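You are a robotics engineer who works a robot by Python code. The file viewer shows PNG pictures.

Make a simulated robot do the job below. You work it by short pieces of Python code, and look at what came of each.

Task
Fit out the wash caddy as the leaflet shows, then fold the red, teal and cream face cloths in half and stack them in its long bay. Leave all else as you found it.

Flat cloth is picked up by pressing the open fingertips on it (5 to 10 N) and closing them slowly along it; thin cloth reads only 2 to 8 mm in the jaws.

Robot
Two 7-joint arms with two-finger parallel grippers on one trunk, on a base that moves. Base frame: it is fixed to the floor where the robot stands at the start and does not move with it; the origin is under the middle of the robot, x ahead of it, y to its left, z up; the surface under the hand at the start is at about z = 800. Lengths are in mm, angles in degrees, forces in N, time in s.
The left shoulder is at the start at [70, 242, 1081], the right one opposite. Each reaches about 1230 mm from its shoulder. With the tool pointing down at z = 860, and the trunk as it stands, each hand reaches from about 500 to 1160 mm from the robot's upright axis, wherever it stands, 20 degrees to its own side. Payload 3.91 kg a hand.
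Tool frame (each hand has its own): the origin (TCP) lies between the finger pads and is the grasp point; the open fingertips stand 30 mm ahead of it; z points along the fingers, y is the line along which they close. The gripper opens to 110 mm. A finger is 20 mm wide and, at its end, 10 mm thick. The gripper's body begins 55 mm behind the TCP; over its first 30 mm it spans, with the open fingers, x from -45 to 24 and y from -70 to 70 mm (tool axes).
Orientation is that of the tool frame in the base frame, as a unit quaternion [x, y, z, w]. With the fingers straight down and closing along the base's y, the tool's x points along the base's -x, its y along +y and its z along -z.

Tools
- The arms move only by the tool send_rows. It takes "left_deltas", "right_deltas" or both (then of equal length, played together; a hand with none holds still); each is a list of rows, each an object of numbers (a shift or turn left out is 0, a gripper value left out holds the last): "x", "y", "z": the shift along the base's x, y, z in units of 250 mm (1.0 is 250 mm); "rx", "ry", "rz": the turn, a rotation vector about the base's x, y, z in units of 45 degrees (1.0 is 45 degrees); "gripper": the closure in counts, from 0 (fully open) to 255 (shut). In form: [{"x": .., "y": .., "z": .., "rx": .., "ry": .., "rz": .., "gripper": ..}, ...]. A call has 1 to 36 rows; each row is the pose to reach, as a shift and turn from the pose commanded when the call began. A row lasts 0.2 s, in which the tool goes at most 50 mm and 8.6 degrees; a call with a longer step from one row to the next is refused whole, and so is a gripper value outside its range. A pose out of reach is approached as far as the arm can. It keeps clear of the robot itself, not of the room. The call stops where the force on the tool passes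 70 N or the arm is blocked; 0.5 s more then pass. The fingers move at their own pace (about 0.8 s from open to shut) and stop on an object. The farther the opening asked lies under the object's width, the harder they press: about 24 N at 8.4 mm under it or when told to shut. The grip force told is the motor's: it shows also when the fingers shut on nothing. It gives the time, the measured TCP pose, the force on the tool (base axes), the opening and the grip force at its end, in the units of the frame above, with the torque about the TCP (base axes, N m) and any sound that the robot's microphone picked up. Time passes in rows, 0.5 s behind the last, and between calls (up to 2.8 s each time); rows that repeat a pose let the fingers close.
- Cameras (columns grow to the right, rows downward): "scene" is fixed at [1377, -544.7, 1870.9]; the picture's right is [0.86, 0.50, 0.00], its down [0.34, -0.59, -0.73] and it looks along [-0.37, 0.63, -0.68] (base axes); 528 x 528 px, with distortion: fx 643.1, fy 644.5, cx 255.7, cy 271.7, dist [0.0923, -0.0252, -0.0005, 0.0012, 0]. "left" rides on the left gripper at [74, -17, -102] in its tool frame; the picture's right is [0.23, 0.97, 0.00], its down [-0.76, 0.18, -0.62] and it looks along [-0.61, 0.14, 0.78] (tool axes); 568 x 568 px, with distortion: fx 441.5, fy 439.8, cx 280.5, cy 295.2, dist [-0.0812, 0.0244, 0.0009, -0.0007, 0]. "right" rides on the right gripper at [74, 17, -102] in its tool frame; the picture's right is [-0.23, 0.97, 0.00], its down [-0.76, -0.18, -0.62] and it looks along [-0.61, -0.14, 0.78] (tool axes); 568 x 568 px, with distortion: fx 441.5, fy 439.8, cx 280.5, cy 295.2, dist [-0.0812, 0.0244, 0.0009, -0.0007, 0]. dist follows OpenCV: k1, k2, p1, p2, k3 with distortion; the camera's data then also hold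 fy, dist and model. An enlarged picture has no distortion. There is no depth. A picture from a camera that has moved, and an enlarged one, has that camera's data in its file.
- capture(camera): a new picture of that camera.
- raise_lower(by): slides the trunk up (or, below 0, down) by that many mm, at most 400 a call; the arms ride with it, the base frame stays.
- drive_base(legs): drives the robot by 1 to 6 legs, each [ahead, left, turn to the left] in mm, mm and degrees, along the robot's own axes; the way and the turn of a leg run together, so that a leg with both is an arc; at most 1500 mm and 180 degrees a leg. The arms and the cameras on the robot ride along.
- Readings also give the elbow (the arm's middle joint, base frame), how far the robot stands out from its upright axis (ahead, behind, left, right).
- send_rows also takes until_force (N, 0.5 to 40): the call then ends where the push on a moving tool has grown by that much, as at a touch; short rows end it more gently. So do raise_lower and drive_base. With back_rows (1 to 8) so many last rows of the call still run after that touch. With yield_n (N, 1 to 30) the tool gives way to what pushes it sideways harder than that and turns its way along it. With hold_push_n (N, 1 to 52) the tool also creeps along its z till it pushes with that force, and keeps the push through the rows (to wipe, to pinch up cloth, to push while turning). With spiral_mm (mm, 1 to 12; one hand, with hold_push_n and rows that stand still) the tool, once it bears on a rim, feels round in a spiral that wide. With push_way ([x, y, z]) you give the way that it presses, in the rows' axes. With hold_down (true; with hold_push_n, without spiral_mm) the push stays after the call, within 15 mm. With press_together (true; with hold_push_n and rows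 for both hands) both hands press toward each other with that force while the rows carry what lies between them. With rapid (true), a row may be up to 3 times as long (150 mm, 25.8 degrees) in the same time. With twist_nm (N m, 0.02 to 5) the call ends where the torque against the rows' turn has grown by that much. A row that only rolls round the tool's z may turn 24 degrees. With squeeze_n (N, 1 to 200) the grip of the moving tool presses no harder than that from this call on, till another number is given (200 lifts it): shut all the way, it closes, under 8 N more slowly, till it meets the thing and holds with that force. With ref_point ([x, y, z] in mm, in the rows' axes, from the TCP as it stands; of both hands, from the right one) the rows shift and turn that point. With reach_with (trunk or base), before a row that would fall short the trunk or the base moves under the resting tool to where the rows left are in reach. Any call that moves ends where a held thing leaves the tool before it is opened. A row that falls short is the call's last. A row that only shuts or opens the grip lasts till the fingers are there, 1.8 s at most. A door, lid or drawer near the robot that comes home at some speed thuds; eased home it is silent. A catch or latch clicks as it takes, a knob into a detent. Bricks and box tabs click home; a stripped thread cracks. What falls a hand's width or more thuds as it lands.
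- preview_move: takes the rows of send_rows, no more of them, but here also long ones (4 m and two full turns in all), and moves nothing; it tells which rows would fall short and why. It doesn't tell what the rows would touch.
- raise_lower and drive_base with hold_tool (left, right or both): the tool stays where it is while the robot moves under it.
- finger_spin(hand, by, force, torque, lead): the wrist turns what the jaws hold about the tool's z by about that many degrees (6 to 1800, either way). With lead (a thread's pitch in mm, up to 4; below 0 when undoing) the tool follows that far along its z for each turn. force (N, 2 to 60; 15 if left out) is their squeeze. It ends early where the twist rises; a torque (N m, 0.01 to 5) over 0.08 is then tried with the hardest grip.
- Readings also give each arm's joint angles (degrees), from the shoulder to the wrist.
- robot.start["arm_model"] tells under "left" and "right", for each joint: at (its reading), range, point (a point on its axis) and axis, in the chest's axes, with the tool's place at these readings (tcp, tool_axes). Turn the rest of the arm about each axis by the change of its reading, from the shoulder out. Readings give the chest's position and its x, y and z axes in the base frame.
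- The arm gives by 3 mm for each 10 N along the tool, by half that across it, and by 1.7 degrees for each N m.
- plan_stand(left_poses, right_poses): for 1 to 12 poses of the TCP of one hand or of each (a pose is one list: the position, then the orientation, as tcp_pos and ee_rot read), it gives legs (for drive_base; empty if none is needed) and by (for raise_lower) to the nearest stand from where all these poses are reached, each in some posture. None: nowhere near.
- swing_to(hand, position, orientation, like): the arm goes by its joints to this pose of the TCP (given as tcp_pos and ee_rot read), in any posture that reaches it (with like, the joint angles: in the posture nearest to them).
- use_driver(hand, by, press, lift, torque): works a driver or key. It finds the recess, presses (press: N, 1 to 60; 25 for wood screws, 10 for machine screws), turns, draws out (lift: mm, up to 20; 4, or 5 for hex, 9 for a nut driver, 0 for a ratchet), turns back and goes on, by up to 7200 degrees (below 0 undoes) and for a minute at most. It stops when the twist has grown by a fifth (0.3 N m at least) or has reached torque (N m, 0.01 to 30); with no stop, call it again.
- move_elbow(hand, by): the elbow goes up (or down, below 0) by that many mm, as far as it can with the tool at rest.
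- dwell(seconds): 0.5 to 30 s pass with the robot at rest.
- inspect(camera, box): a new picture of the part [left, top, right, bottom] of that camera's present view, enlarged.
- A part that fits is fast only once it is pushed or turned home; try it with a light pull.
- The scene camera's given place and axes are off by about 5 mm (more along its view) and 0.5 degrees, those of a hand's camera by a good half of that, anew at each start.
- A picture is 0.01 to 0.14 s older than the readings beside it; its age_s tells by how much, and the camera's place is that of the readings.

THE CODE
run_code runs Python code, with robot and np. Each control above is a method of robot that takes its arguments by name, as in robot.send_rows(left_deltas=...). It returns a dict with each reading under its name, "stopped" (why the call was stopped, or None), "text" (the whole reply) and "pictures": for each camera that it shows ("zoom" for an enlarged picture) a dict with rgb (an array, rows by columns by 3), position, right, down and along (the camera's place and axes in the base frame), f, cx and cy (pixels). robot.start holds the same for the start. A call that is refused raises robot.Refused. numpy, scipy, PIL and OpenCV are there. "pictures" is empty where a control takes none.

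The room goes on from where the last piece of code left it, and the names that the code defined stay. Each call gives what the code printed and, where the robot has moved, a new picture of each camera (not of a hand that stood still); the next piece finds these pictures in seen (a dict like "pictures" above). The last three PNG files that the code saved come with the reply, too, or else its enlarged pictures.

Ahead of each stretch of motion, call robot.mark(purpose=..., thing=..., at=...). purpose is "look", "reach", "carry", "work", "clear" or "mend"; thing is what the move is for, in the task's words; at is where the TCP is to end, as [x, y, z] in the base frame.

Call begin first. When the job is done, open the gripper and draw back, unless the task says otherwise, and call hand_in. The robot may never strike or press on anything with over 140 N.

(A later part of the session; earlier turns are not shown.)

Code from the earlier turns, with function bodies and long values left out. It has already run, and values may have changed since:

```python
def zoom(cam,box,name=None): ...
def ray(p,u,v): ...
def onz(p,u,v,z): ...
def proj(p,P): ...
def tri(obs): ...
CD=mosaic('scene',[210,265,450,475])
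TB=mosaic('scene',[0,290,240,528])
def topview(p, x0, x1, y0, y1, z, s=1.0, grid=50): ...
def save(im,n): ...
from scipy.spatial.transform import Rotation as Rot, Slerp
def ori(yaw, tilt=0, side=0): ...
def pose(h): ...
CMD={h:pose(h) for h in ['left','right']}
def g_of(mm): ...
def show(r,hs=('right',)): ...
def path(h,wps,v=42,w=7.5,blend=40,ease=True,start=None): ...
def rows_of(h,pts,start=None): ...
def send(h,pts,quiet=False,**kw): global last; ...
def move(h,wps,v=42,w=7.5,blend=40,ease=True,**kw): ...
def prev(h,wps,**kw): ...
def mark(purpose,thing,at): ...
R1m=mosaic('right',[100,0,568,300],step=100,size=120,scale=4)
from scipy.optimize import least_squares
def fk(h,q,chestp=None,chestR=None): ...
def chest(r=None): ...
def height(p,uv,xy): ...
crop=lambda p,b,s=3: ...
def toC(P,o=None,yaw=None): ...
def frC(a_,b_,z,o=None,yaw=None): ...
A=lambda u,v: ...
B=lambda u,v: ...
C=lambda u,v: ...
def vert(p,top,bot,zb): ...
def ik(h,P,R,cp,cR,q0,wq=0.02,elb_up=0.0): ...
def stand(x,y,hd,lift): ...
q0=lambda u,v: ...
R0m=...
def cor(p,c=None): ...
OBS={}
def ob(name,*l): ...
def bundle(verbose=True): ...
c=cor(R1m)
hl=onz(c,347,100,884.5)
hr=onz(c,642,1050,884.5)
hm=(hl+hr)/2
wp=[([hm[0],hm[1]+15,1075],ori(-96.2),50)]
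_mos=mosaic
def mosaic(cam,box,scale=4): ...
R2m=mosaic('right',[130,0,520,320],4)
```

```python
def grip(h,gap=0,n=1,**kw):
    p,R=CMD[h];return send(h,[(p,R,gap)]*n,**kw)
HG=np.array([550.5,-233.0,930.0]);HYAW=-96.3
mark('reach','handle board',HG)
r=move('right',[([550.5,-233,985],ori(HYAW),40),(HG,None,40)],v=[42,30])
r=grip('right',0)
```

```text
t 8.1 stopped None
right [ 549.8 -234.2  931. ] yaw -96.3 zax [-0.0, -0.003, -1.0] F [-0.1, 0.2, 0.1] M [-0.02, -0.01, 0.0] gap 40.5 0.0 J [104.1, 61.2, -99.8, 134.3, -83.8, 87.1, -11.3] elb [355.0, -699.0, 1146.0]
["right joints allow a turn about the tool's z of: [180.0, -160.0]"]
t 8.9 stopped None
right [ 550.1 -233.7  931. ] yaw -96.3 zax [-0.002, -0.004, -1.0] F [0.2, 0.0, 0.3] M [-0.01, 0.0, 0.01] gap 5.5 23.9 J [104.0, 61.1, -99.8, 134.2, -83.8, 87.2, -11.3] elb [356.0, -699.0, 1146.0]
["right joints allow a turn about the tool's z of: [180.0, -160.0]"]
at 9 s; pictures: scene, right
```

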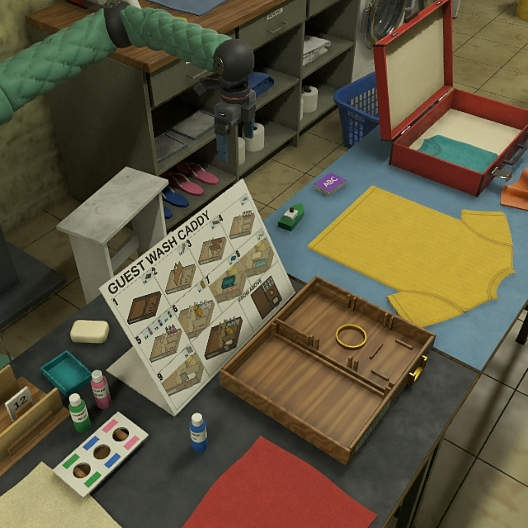

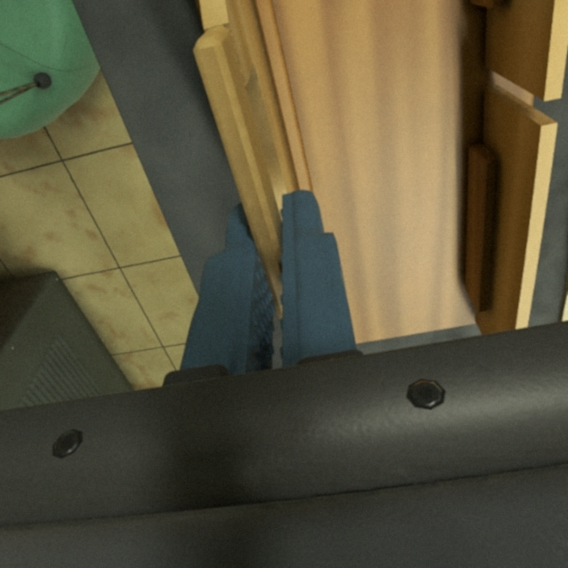

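```python
def sync():
    for h in ['left','right']: CMD[h]=pose(h)
mark('carry','handle board',frC(150,176,930))
r=move('right',[([550.5,-233,1040],None,None)],v=35)
last=robot.raise_lower(by=200);show(last,('left','right'));sync()
last=robot.drive_base(legs=[[210,150,0]]);print(last['text']);sync()
```

```text
t 10.3 stopped None
right [ 549.4 -233.9 1041.3] yaw -96.3 zax [-0.002, -0.004, -1.0] F [0.1, 0.1, -1.0] M [-0.03, 0.02, 0.0] gap 5.5 23.4 J [112.3, 60.4, -94.8, 131.6, -72.4, 93.8, -12.4] elb [348.0, -695.0, 1192.0]
["right joints allow a turn about the tool's z of: [190.0, -160.0]"]
t 13.5 stopped None
left [ 662.2  598.4 1249.2] yaw 0.0 zax [-0.004, -0.002, -1.0] F [-0.1, 0.1, 0.2] M [-0.01, -0.02, 0.0] gap 110.0 0.0 J [132.8, 78.0, -121.2, 103.8, 100.5, -98.4, 24.2] elb [188.0, 765.0, 1364.0]
right [ 550.3 -233.8 1240.8] yaw -96.3 zax [-0.002, -0.004, -1.0] F [0.3, -0.1, -0.9] M [0.0, 0.05, 0.01] gap 5.5 24.1 J [112.5, 60.5, -95.0, 131.6, -72.4, 93.7, -12.4] elb [347.0, -695.0, 1392.0]
time_s: 15.8
left_tcp_pos: [874.4, 749.1, 1248.9]
left_ee_rot: [0.0, 1.0, -0.001, -0.002]
left_force: [0.4, 0.2, -0.2]
left_moment: [-0.02, 0.04, 0.0]
left_finger_gap: 110.0
left_finger_force: 0.1
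left_joint angles: [133.1, 78.2, -121.1, 104.2, 100.4, -98.6, 24.5]
left_elbow: [398.0, 916.0, 1364.0]
right_tcp_pos: [762.3, -82.8, 1240.9]
right_ee_rot: [0.745, 0.667, -0.004, 0.001]
right_force: [0.4, 0.3, -1.1]
right_moment: [-0.02, 0.03, -0.01]
right_finger_gap: 5.5
right_finger_force: 24.0
right_joint angles: [112.6, 60.8, -94.9, 131.9, -72.2, 93.8, -12.4]
right_elbow: [555.0, -546.0, 1392.0]
trunk travel left (down, up): [-726.0, 214.0]
robot x, y, heading: [211.1, 151.9, -0.1]
stands out: [720.0, 270.0, 850.0, 770.0]
chest position: [223.9, 155.0, 1280.3]
chest axes: [[0.9999, -0.0006, -0.01], [0.0005, 1.0, -0.0032], [0.01, 0.0032, 0.9999]]
at 16 s; pictures: scene, right, left
```

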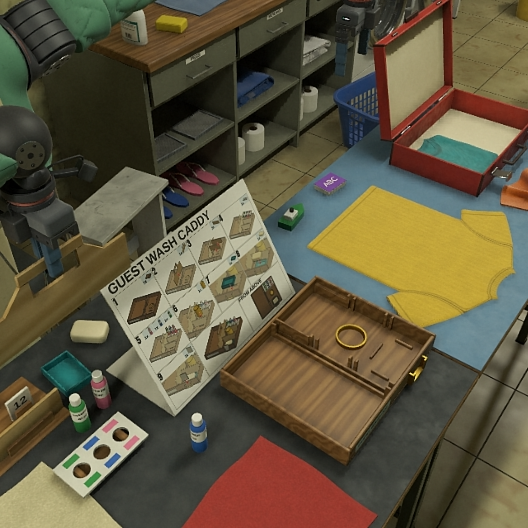

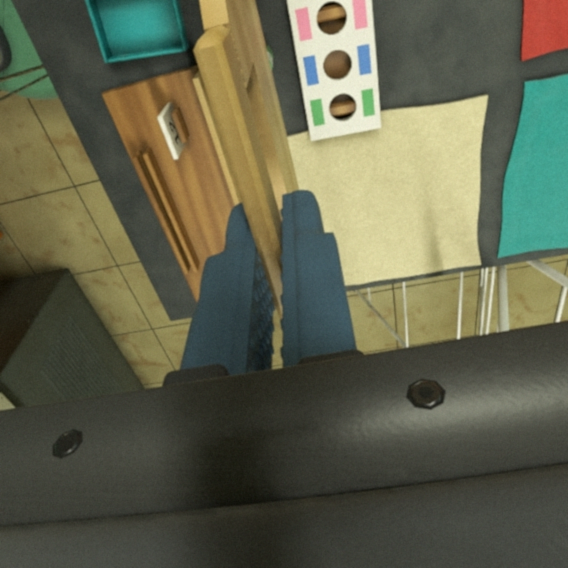

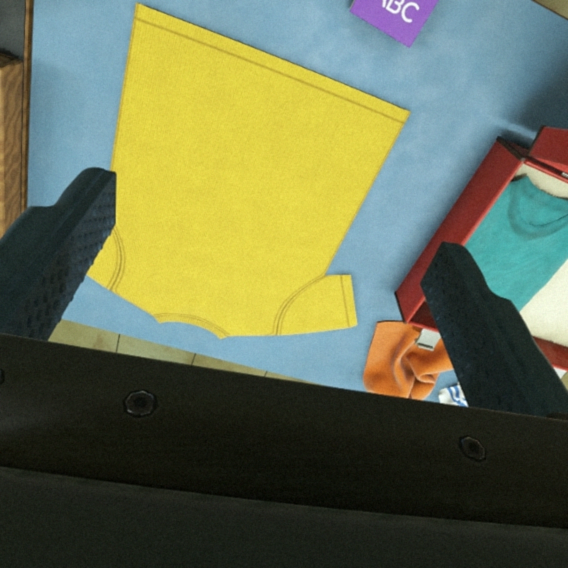

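```python
R3=dict(seen['right'],cam='right');L3=dict(seen['left'],cam='left')
R3m=mosaic('right',[60,0,568,300],3.5);save(R3m,'a.png')
L3m=mosaic('left',[0,0,480,360],3);save(L3m,'b.png')
SH=mosaic('scene',[290,160,528,345],6);save(SH,'c.png')
```

```text
at 16 s; pictures: a.png, b.png, c.png
```

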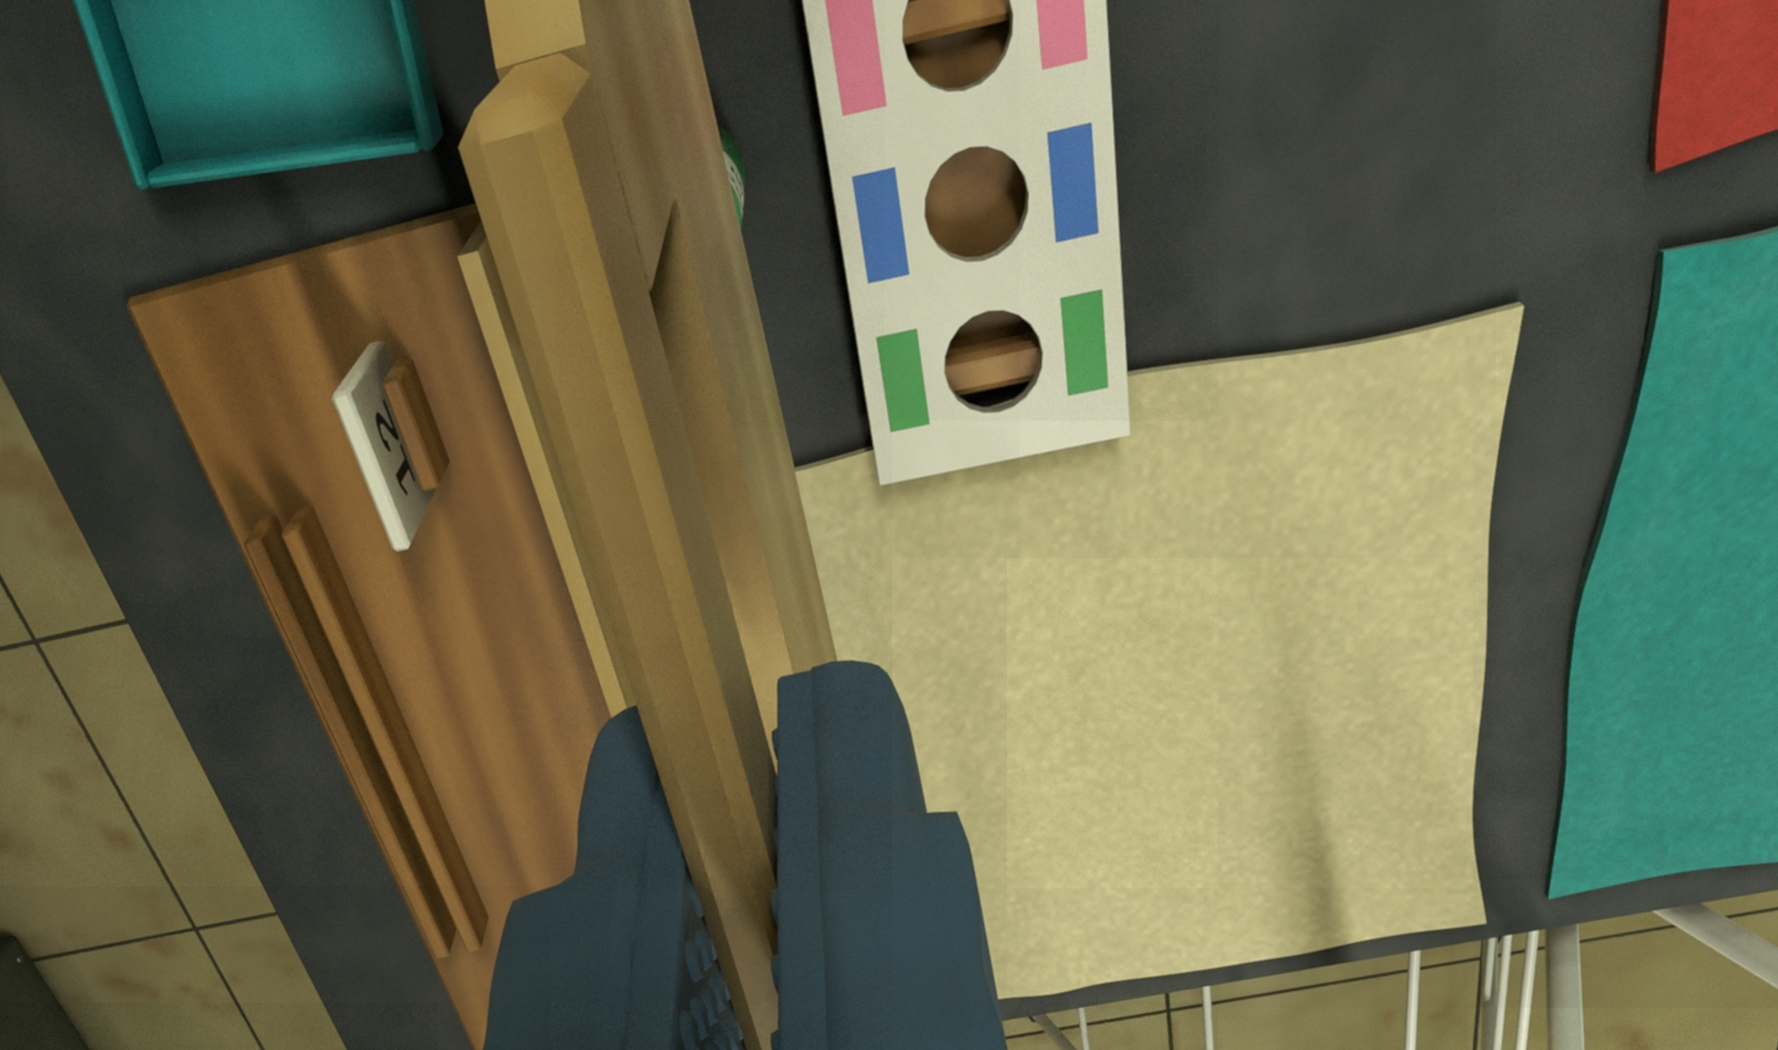

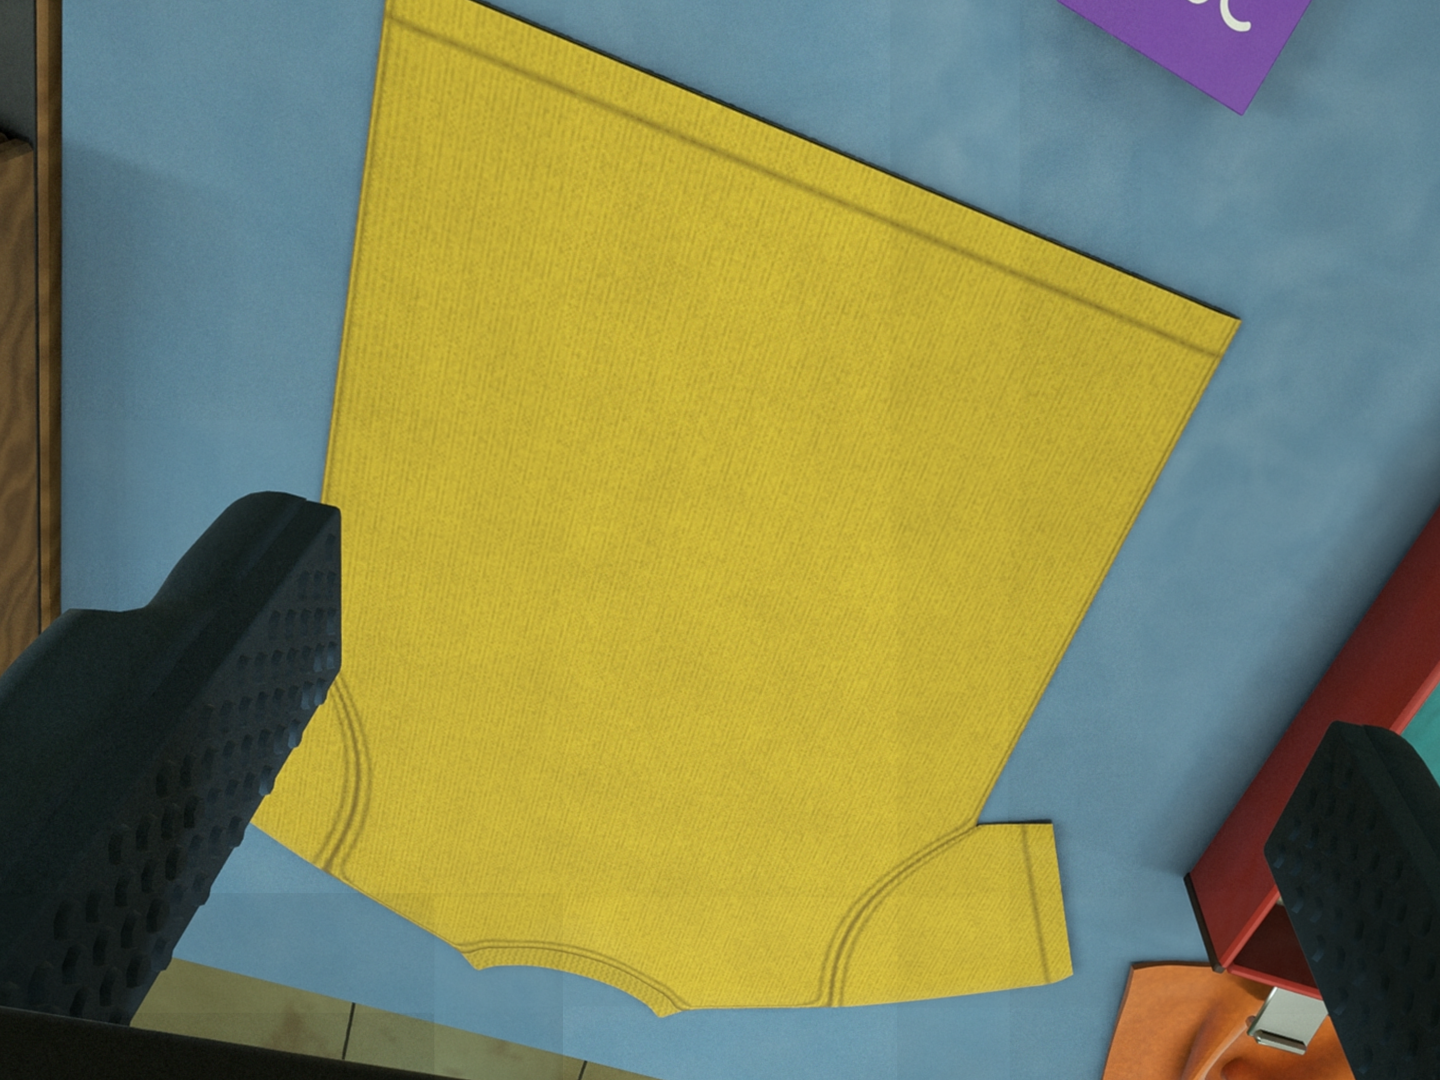

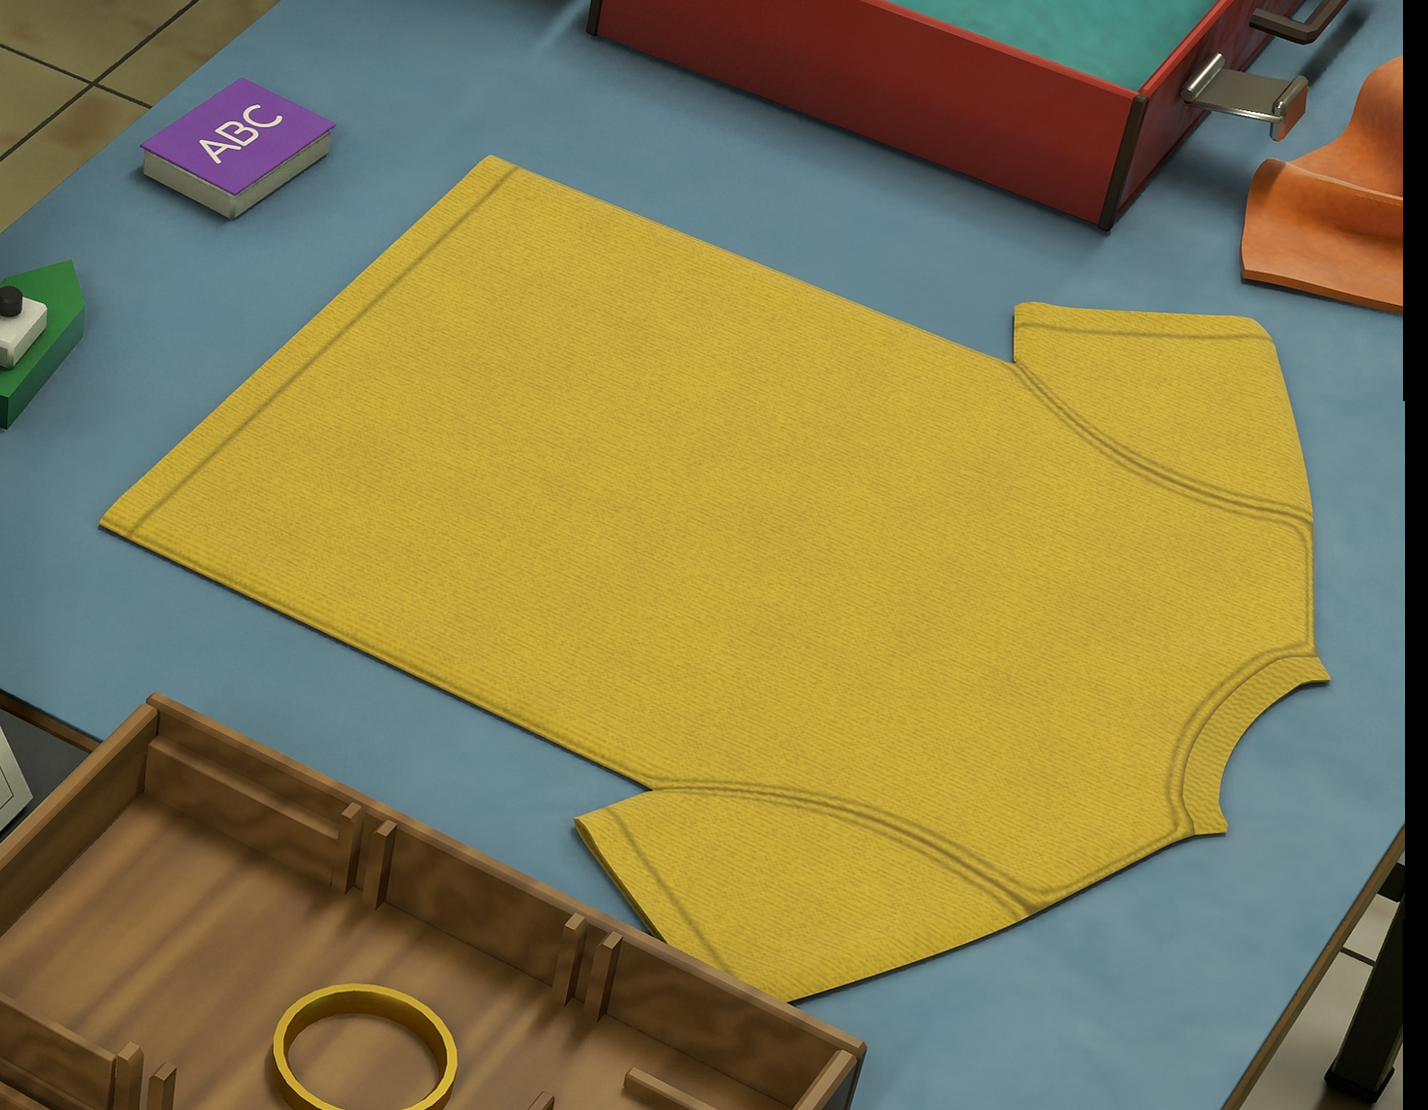

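```python
OBS['g1']=[(R1m,1202,153),(R0m,361,715)]
ob('g1',(TB,388,1018),(R3m,891,432));ob('g2',(R3m,929,425));ob('g3',(R3m,916,329));ob('g4',(R3m,877,337));ob('g5',(R3m,1068,395));ob('g6',(R3m,1108,388))
ob('pl_nr',(R3m,880,485));ob('pl_fr',(R3m,1129,435))
ob('b1',(TB,506,914),(R3m,868,283));ob('b2',(TB,734,986),(R3m,1091,123));ob('b3',(TB,662,1055),(R3m,1098,233))
ob('p3',(TB,618,827),(R3m,843,116));ob('p4',(TB,773,949),(R3m,1087,60))
ob('d1tn',(R3m,458,256))
ob('abc',(SH,335,124),(L3m,1243,115));ob('colL',(SH,1330,680),(L3m,661,1018));ob('colR',(SH,1226,832),(L3m,477,970));ob('pit',(SH,1015,364),(L3m,977,826))
PT=bundle(False)
for n in ['g1','g2','g6','b2','pl_nr','abc','colL','colR','pit','d1tn']:print(n,PT[n])
c=cor(CD)
for zt in [802,803,804]:
  print(zt,onz(c,66,718,zt),onz(c,815,1190,zt))
ZT=803
slotn=[onz(c,*q,ZT+46) for q in [A(187,250),A(271,298),A(255,177),A(338,225)]];slotf=[onz(c,*q,ZT+46) for q in [A(0,0),B(903,942),B(875,827),B(955,870)]]
sn=np.mean(slotn,0);print(sn)
sf=np.mean([onz(c,*q,ZT+46) for q in [B(805,921),B(888,962),B(971,850),B(955,870),B(875,827)]],0)
print(slotf)
```

```text
scene [0.87, -0.37, 4.42, -0.23, 0.03, 0.06]
left [-0.09, -0.77, -3.43, 0.06, 0.06, -0.07]
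right [1.29, 1.15, 4.02, -0.01, -0.1, -0.1]
g1 [ 766.9 -181.5  825.9]
g2 [ 780.2 -184.8  822.9]
g6 [ 837.7 -193.   822.8]
b2 [ 848.1 -118.   822.1]
pl_nr [ 759.4 -198.2  822.2]
abc [841.1 886.6 815.8]
colL [1341.5  750.7  802.5]
colR [1328.4  644.9  801.8]
pit [1169.9  888.7  801.5]
d1tn [669.3 -81.8 866.2]
802 [911.  117.5 802. ] [1205.6   81.9  802. ]
803 [911.4 116.8 803. ] [1205.7   81.3  803. ]
804 [911.9 116.2 804. ] [1205.9   80.7  804. ]
[943.7 288.6 849. ]
[array([909.1, 302.2, 849. ]), array([1219.6,  248.3,  849. ]), array([1211.3,  261.3,  849. ]), array([1221. ,  260.2,  849. ])]
at 16 s; pictures: none, as the robot has not moved
```

```python
CO=np.array([911.4,116.8]);CY=-6.9
HP=frC(149,176.3,1002);print(HP)
wp=[([1010,200,1225],ori(-20),None),(HP+[0,0,40],ori(CY),None),(HP,None,None)]
prev('right',wp)
mark('carry','handle board',frC(149,176.3,931))
r=move('right',wp,v=[42,42,25],blend=[90,20])
R4m=mosaic('right',[60,0,568,340],3.5);save(R4m,'a.png')
S4=mosaic('scene',[210,235,450,475],6);save(S4,'b.png')
```

```text
[1080.5  273.9 1002. ]
18 every row is in reach
t 20.6 stopped None
right [1079.4  272.5 1002.6] yaw -7.0 zax [-0.006, 0.002, -1.0] F [-0.1, -0.2, -0.9] M [0.02, -0.01, 0.0] gap 5.5 23.9 J [89.3, 11.2, -97.8, 75.2, -88.7, 81.6, -109.0] elb [818.0, -162.0, 1270.0]
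["right joints allow a turn about the tool's z of: [280.0, -60.0]"]
at 21 s; pictures: scene, right, a.png, b.png
```

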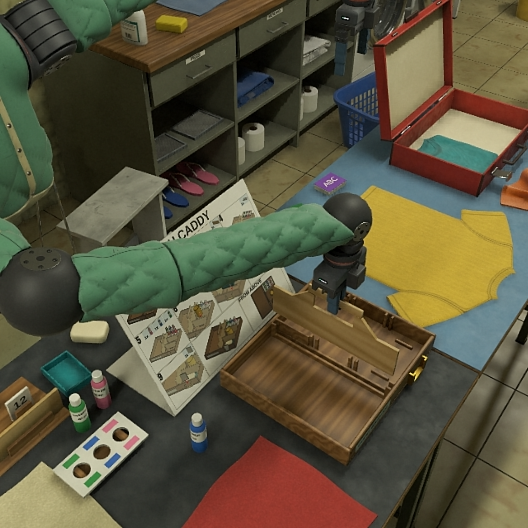

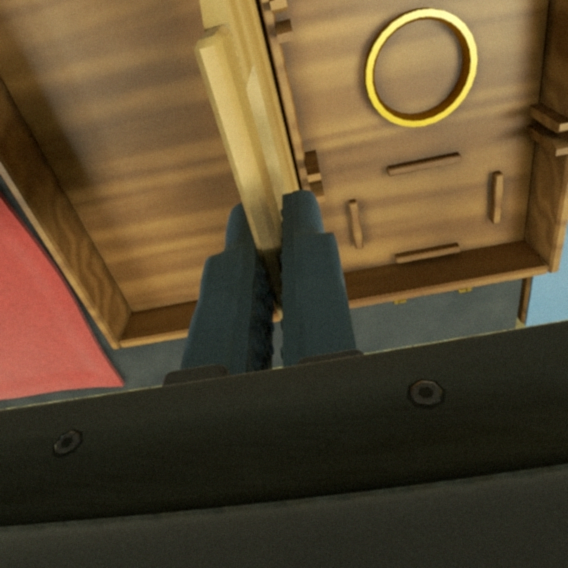

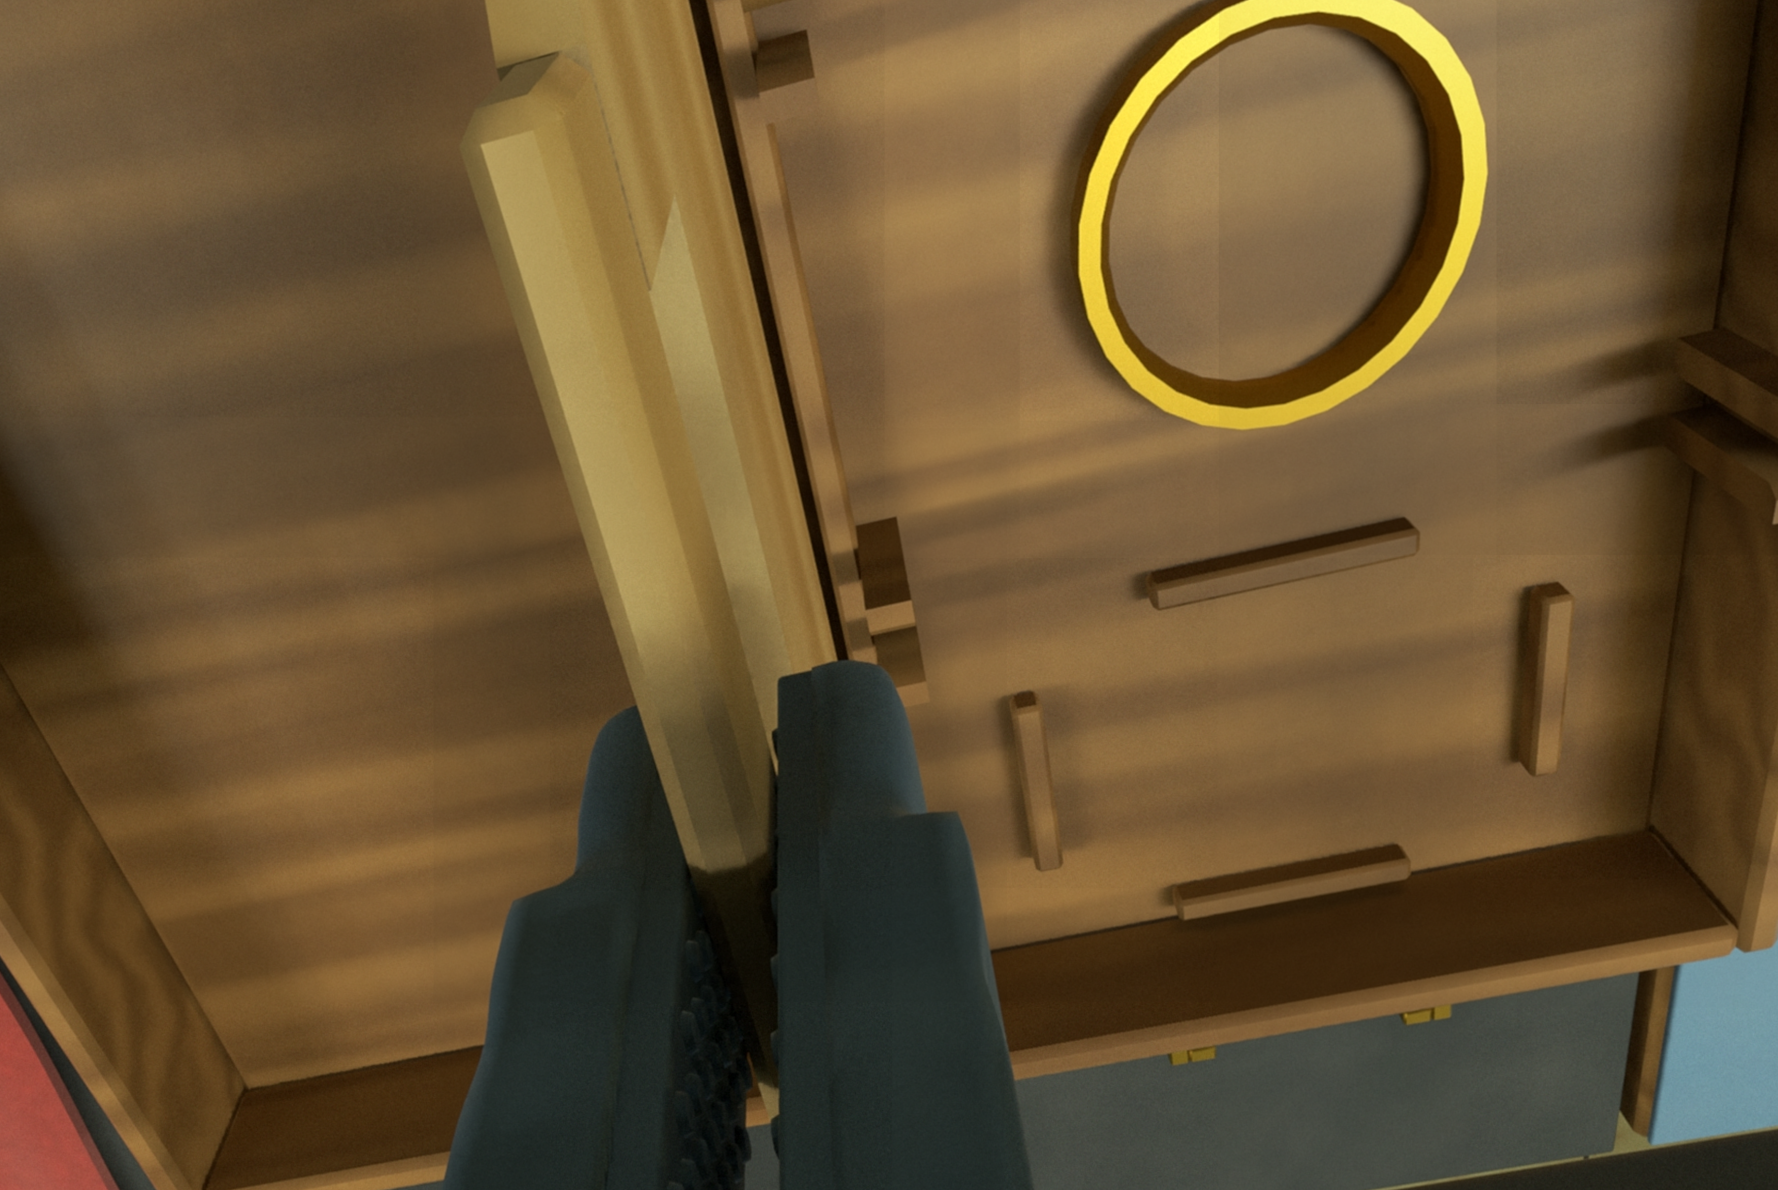

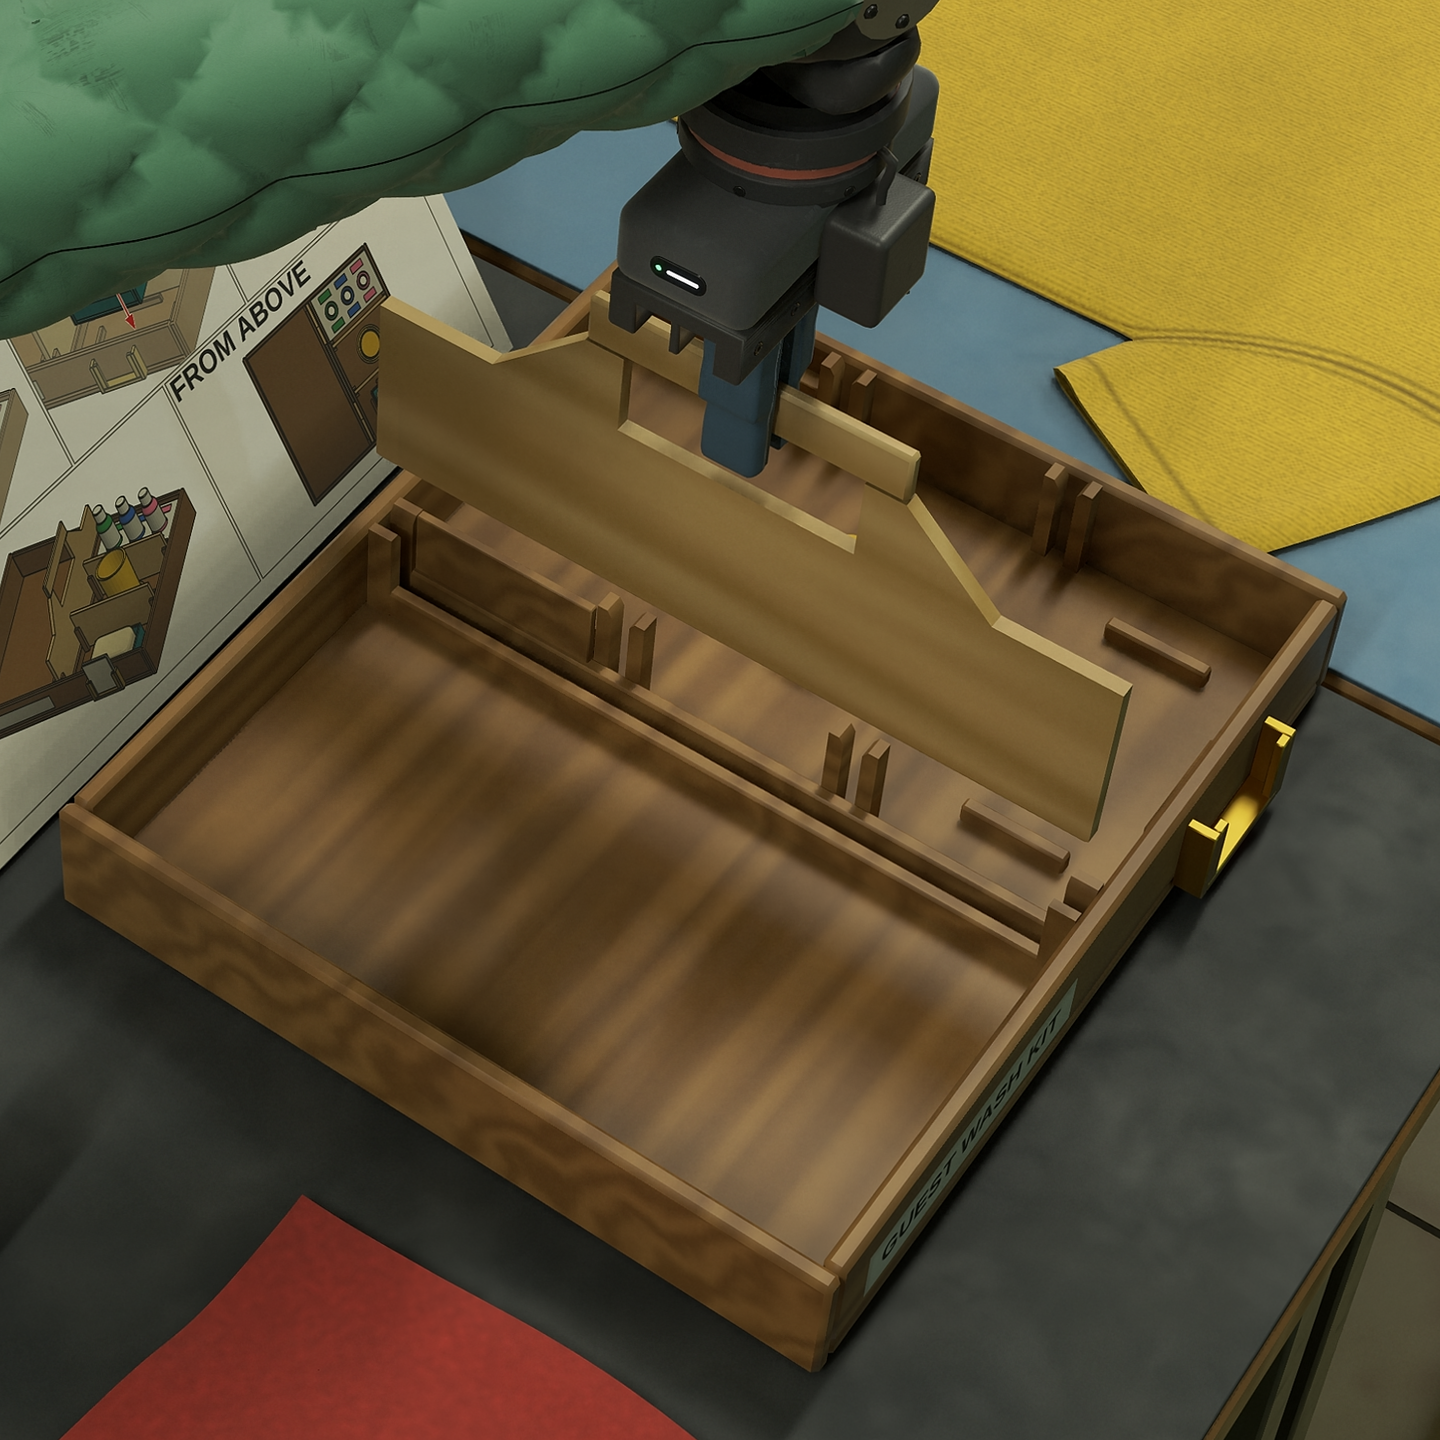

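```python
ob('c_d2rn1',(CD,*B(146,397)),(R4m,865,610));ob('c_d2rn2',(CD,*B(178,414)),(R4m,871,636));ob('c_d2rn3',(CD,*B(213,371)),(R4m,915,626))
ob('c_d2rf3',(CD,*B(330,433)),(R4m,928,700))
ob('c_cardr',(CD,*B(1305,719)),(R4m,1173,1064));ob('c_cardl',(CD,*B(1546,388)),(R4m,1450,1016))
ob('c_d2lfb',(CD,*C(1465,1056)),(R4m,1672,452));ob('c_d2lnb',(CD,*C(1367,1005)),(R4m,1677,373))
def ringfit(p,z,roi,thr):
    im=p['rgb'].astype(int);m=np.zeros(im.shape[:2],bool);m[roi[1]:roi[3],roi[0]:roi[2]]=True
    m&=thr(im);v,u=np.nonzero(m);c=cor(p)
    d=c['along'][None]+((u-c['cx'])/c['f'])[:,None]*c['right']+((v-c['cy'])/c['f'])[:,None]*c['down']
    P=c['position']+d*((z-c['position'][2])/d[:,2])[:,None]
    s=least_squares(lambda x:np.hypot(P[:,0]-x[0],P[:,1]-x[1])-x[2],[P[:,0].mean(),P[:,1].mean(),30]);return s.x,np.percentile(s.fun,[2,98])
PT=bundle(False)
for n in PT:
    if n.startswith('c_'):print(n,PT[n],toC(PT[n]),tri([(cor(p),u,v) for p,u,v in OBS[n]])[1])
for z in [819,821,823]:
    print(z,ringfit(R4m,z,(1050,0,1520,450),lambda im:(im[...,0]>220)&(im[...,1]>190)),ringfit(CD,z,(740,340,950,520),lambda im:(im[...,0]>160)&(im[...,1]>135)&(im[...,2]<90)))
# board in the tool frame
Pg=np.array([550.1,-233.7,931.0]);Rg=Rot.from_matrix(Rot.from_quat([0.745,0.667,-0.004,0.001]).as_matrix())
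Rg=ori(-96.3);Rg=Rot.align_vectors([[-0.002,-0.004,-1]],[[0,0,-1]])[0]*Rg
p,R=pose('right')
def now(X): return R.apply(Rg.inv().apply(np.array(X)-Pg))+p
for n in ['hendtop','hendbot','hR1','hR2','barL','barR']:print(n,toC(now(PT[n])),proj(cor(S4),now(PT[n])))
c=cor(S4)
def onb(p,u,v,b):
    o,d=ray(p,u,v);oc=toC(o);dc=toC(o+d)-oc;return oc+dc*(b-oc[1])/dc[1]
for b in [171,173]:print(b,[onb(c,*q,b) for q in [(377,453),(1092,841),(1120,697),(382,305)]])
print('corner',[toC(onz(cor(R4m),*q,809)) for q in [(1651,828),(246,1088)]],toC(p))
```

```text
scene [1.15, -0.45, 2.61, -0.25, 0.06, 0.09]
left [0.03, -0.36, -2.65, 0.0, 0.07, -0.04]
right [1.36, 0.87, 4.17, -0.02, -0.1, -0.08]
c_d2rn1 [1119.1  276.1  849.5] [187.  183.1 849.5] [0.0, 0.0]
c_d2rn2 [1123.5  275.5  850. ] [191.5 183.  850. ] [0.2, 0.2]
c_d2rn3 [1124.4  283.2  850. ] [191.5 190.8 850. ] [0.2, 0.2]
c_d2rf3 [1139.1  281.5  849.6] [206.3 190.9 849.6] [0.2, 0.2]
c_cardr [1246.9  306.5  839.4] [310.3 228.7 839.4] [0.1, 0.1]
c_cardl [1254.3  365.3  839.4] [310.5 287.9 839.4] [0.2, 0.2]
c_d2lfb [1157.6  422.8  810.5] [207.6 333.3 810.5] [0.4, 0.4]
c_d2lnb [1143.7  424.5  809.9] [193.7 333.3 809.9] [0.2, 0.2]
819 (array([1091.7,  358.6,   31.2]), array([-1.6,  1.7])) (array([1091.7,  359.2,   31.2]), array([-1.7,  1.6]))
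821 (array([1091.2,  358.2,   31. ]), array([-1.6,  1.7])) (array([1092.2,  357.4,   31.1]), array([-1.7,  1.6]))
823 (array([1090.6,  357.7,   30.8]), array([-1.6,  1.7])) (array([1092.8,  355.7,   31.1]), array([-1.7,  1.6]))
hendtop [  5.5 179.2 958.5] [[393.1 283.3]]
hendbot [  4.5 178.1 880.9] [[384.6 441.9]]
hR1 [287.6 172.9 950.7] [[1124.6  695.5]]
hR2 [286.7 178.8 952.6] [[1131.9  678.4]]
barL [  88.5  175.5 1006. ] [[599.3 291.2]]
barR [ 205.6  175.3 1005.2] [[916.5 452.7]]
171 [array([  6.3, 171. , 882.3]), array([288.6, 171. , 881.2]), array([287. , 171. , 951.3]), array([  6.8, 171. , 955.3])]
173 [array([  4.9, 173. , 879.7]), array([288. , 173. , 878.6]), array([286.3, 173. , 948.9]), array([  5.4, 173. , 953. ])]
corner [array([293.1, 339.7, 809. ]), array([291.7,   6.7, 809. ])] [ 148.1  174.8 1002.6]
at 21 s; pictures: none, as the robot has not moved
```

```python
c=cor(CD);zt=849.7
D=dict(hn_r=[A(153,278),A(187,250),A(271,298),A(244,328)],hn_l=[A(255,177),A(287,148),A(368,197),A(338,225)],
   hf_r=[B(805,921),B(820,904),B(903,942),B(888,962)],hf_l=[B(875,827),B(955,870),B(971,850)],
   d1r_n=[A(1072,582),A(1122,528),A(1160,548),A(1110,603)],d1r_f=[A(1219,665),A(1268,611),A(1307,631),A(1258,686)],
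   d2r_n=[B(146,397),B(178,414),B(213,371)],d2r_f=[B(263,459),B(299,416),B(330,433),B(294,477)],
   d1l_n=[C(695,431),C(727,396),C(755,410),C(722,446)],d1l_f=[C(801,485),C(834,449),C(862,463),C(829,500)],
   d2l_n=[C(1364,767),C(1394,727),C(1425,742),C(1395,783)],d2l_f=[C(1478,822),C(1508,783),C(1538,798),C(1507,838)])
CY=-7.1
for n,pts in D.items():print(n,[toC(onz(c,*q,zt))[:2] for q in pts])
for n in ['hendtop','hendbot','hR1','hR2','barL','barR']:print(n,toC(now(PT[n])))
print(toC(p),toC([1091.5,358.4,820]))
```

```text
hn_r [array([  7.4, 164.2]), array([  7.8, 168.7]), array([ 17.1, 168.6]), array([ 17.3, 164.2])]
hn_l [array([  7.4, 179.6]), array([  7.7, 184.2]), array([ 16.9, 183.7]), array([ 16.8, 179.3])]
hf_r [array([281.3, 164.1]), array([281.5, 167.1]), array([291.1, 168. ]), array([291.1, 164.7])]
hf_l [array([281.3, 179.9]), array([291., 180.]), array([291.1, 183.5])]
d1r_n [array([ 92.6, 183.8]), array([ 92.6, 191.7]), array([ 96.5, 191.7]), array([ 96.5, 183.8])]
d1r_f [array([108.1, 183.5]), array([108. , 191.3]), array([112. , 191.4]), array([112.1, 183.6])]
d2r_n [array([186.5, 183.6]), array([190.6, 183.6]), array([190.6, 191.4])]
d2r_f [array([201.6, 183.8]), array([201.7, 191.6]), array([205.7, 191.6]), array([205.7, 183.7])]
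d1l_n [array([ 92.7, 333.4]), array([ 92.7, 341.1]), array([ 96.7, 341. ]), array([ 96.7, 333.1])]
d1l_f [array([108. , 333.2]), array([108.1, 341.1]), array([112.1, 341.1]), array([112.1, 333.1])]
d2l_n [array([186.7, 333.1]), array([186.4, 341.1]), array([190.6, 341.2]), array([191., 333.])]
d2l_f [array([202. , 333.3]), array([201.8, 341.2]), array([205.8, 341.2]), array([206. , 333.1])]
hendtop [  4.9 179.2 958.5]
hendbot [  3.9 178.1 880.9]
hR1 [287.  173.9 950.7]
hR2 [286.1 179.8 952.6]
barL [  87.9  175.8 1006. ]
barR [ 205.   176.  1005.2]
[ 147.5  175.3 1002.6] [148.9 262.  820. ]
at 21 s; pictures: none, as the robot has not moved
```

```python
def dC(a_,b_,z=0): return frC(a_,b_,z)-frC(0,0,0)
p0,_=CMD['right'];t=p0+dC(3.3,-2.2)
mark('carry','handle board',[t[0],t[1],931])
r=move('right',[(t+[0,0,-18],ori(-7.15),None),([t[0],t[1],926],None,None)],v=5,blend=3,ease=False,until_force=8)
```

```text
t 22.9 stopped stopped in row 9 (right hand): the force on the tool changed by as much as was asked; the commanded pose now lies on the row's line, as far along as the tool got
right [1082.3  270.3  970.7] yaw -7.0 zax [0.0, 0.002, -1.0] F [1.6, 0.0, -0.8] M [-0.03, -0.05, 0.0] gap 5.8 23.5 J [87.5, 11.0, -98.7, 74.3, -90.2, 79.9, -109.5] elb [818.0, -159.0, 1252.0]
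["right joints allow a turn about the tool's z of: [280.0, -60.0]", "stopped in row 9 (right hand): the force on the tool changed by as much as was asked; the commanded pose now lies on the row's line, as far along as the tool got"]
at 23 s; pictures: scene, right
```

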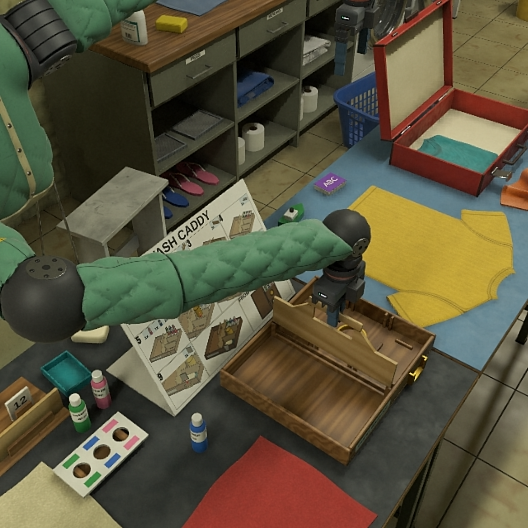

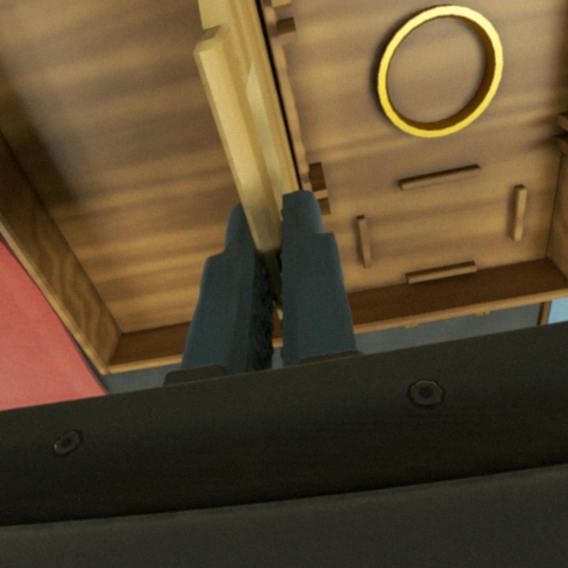

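```python
S5=mosaic('scene',[255,285,405,410],6);save(crop(S5,(0,0,900,750),2),'a.png')
c=cor(S5)
p,R=pose('right');print(toC(p))
```

```text
[150.6 173.4 970.7]
at 23 s; pictures: a.png
```

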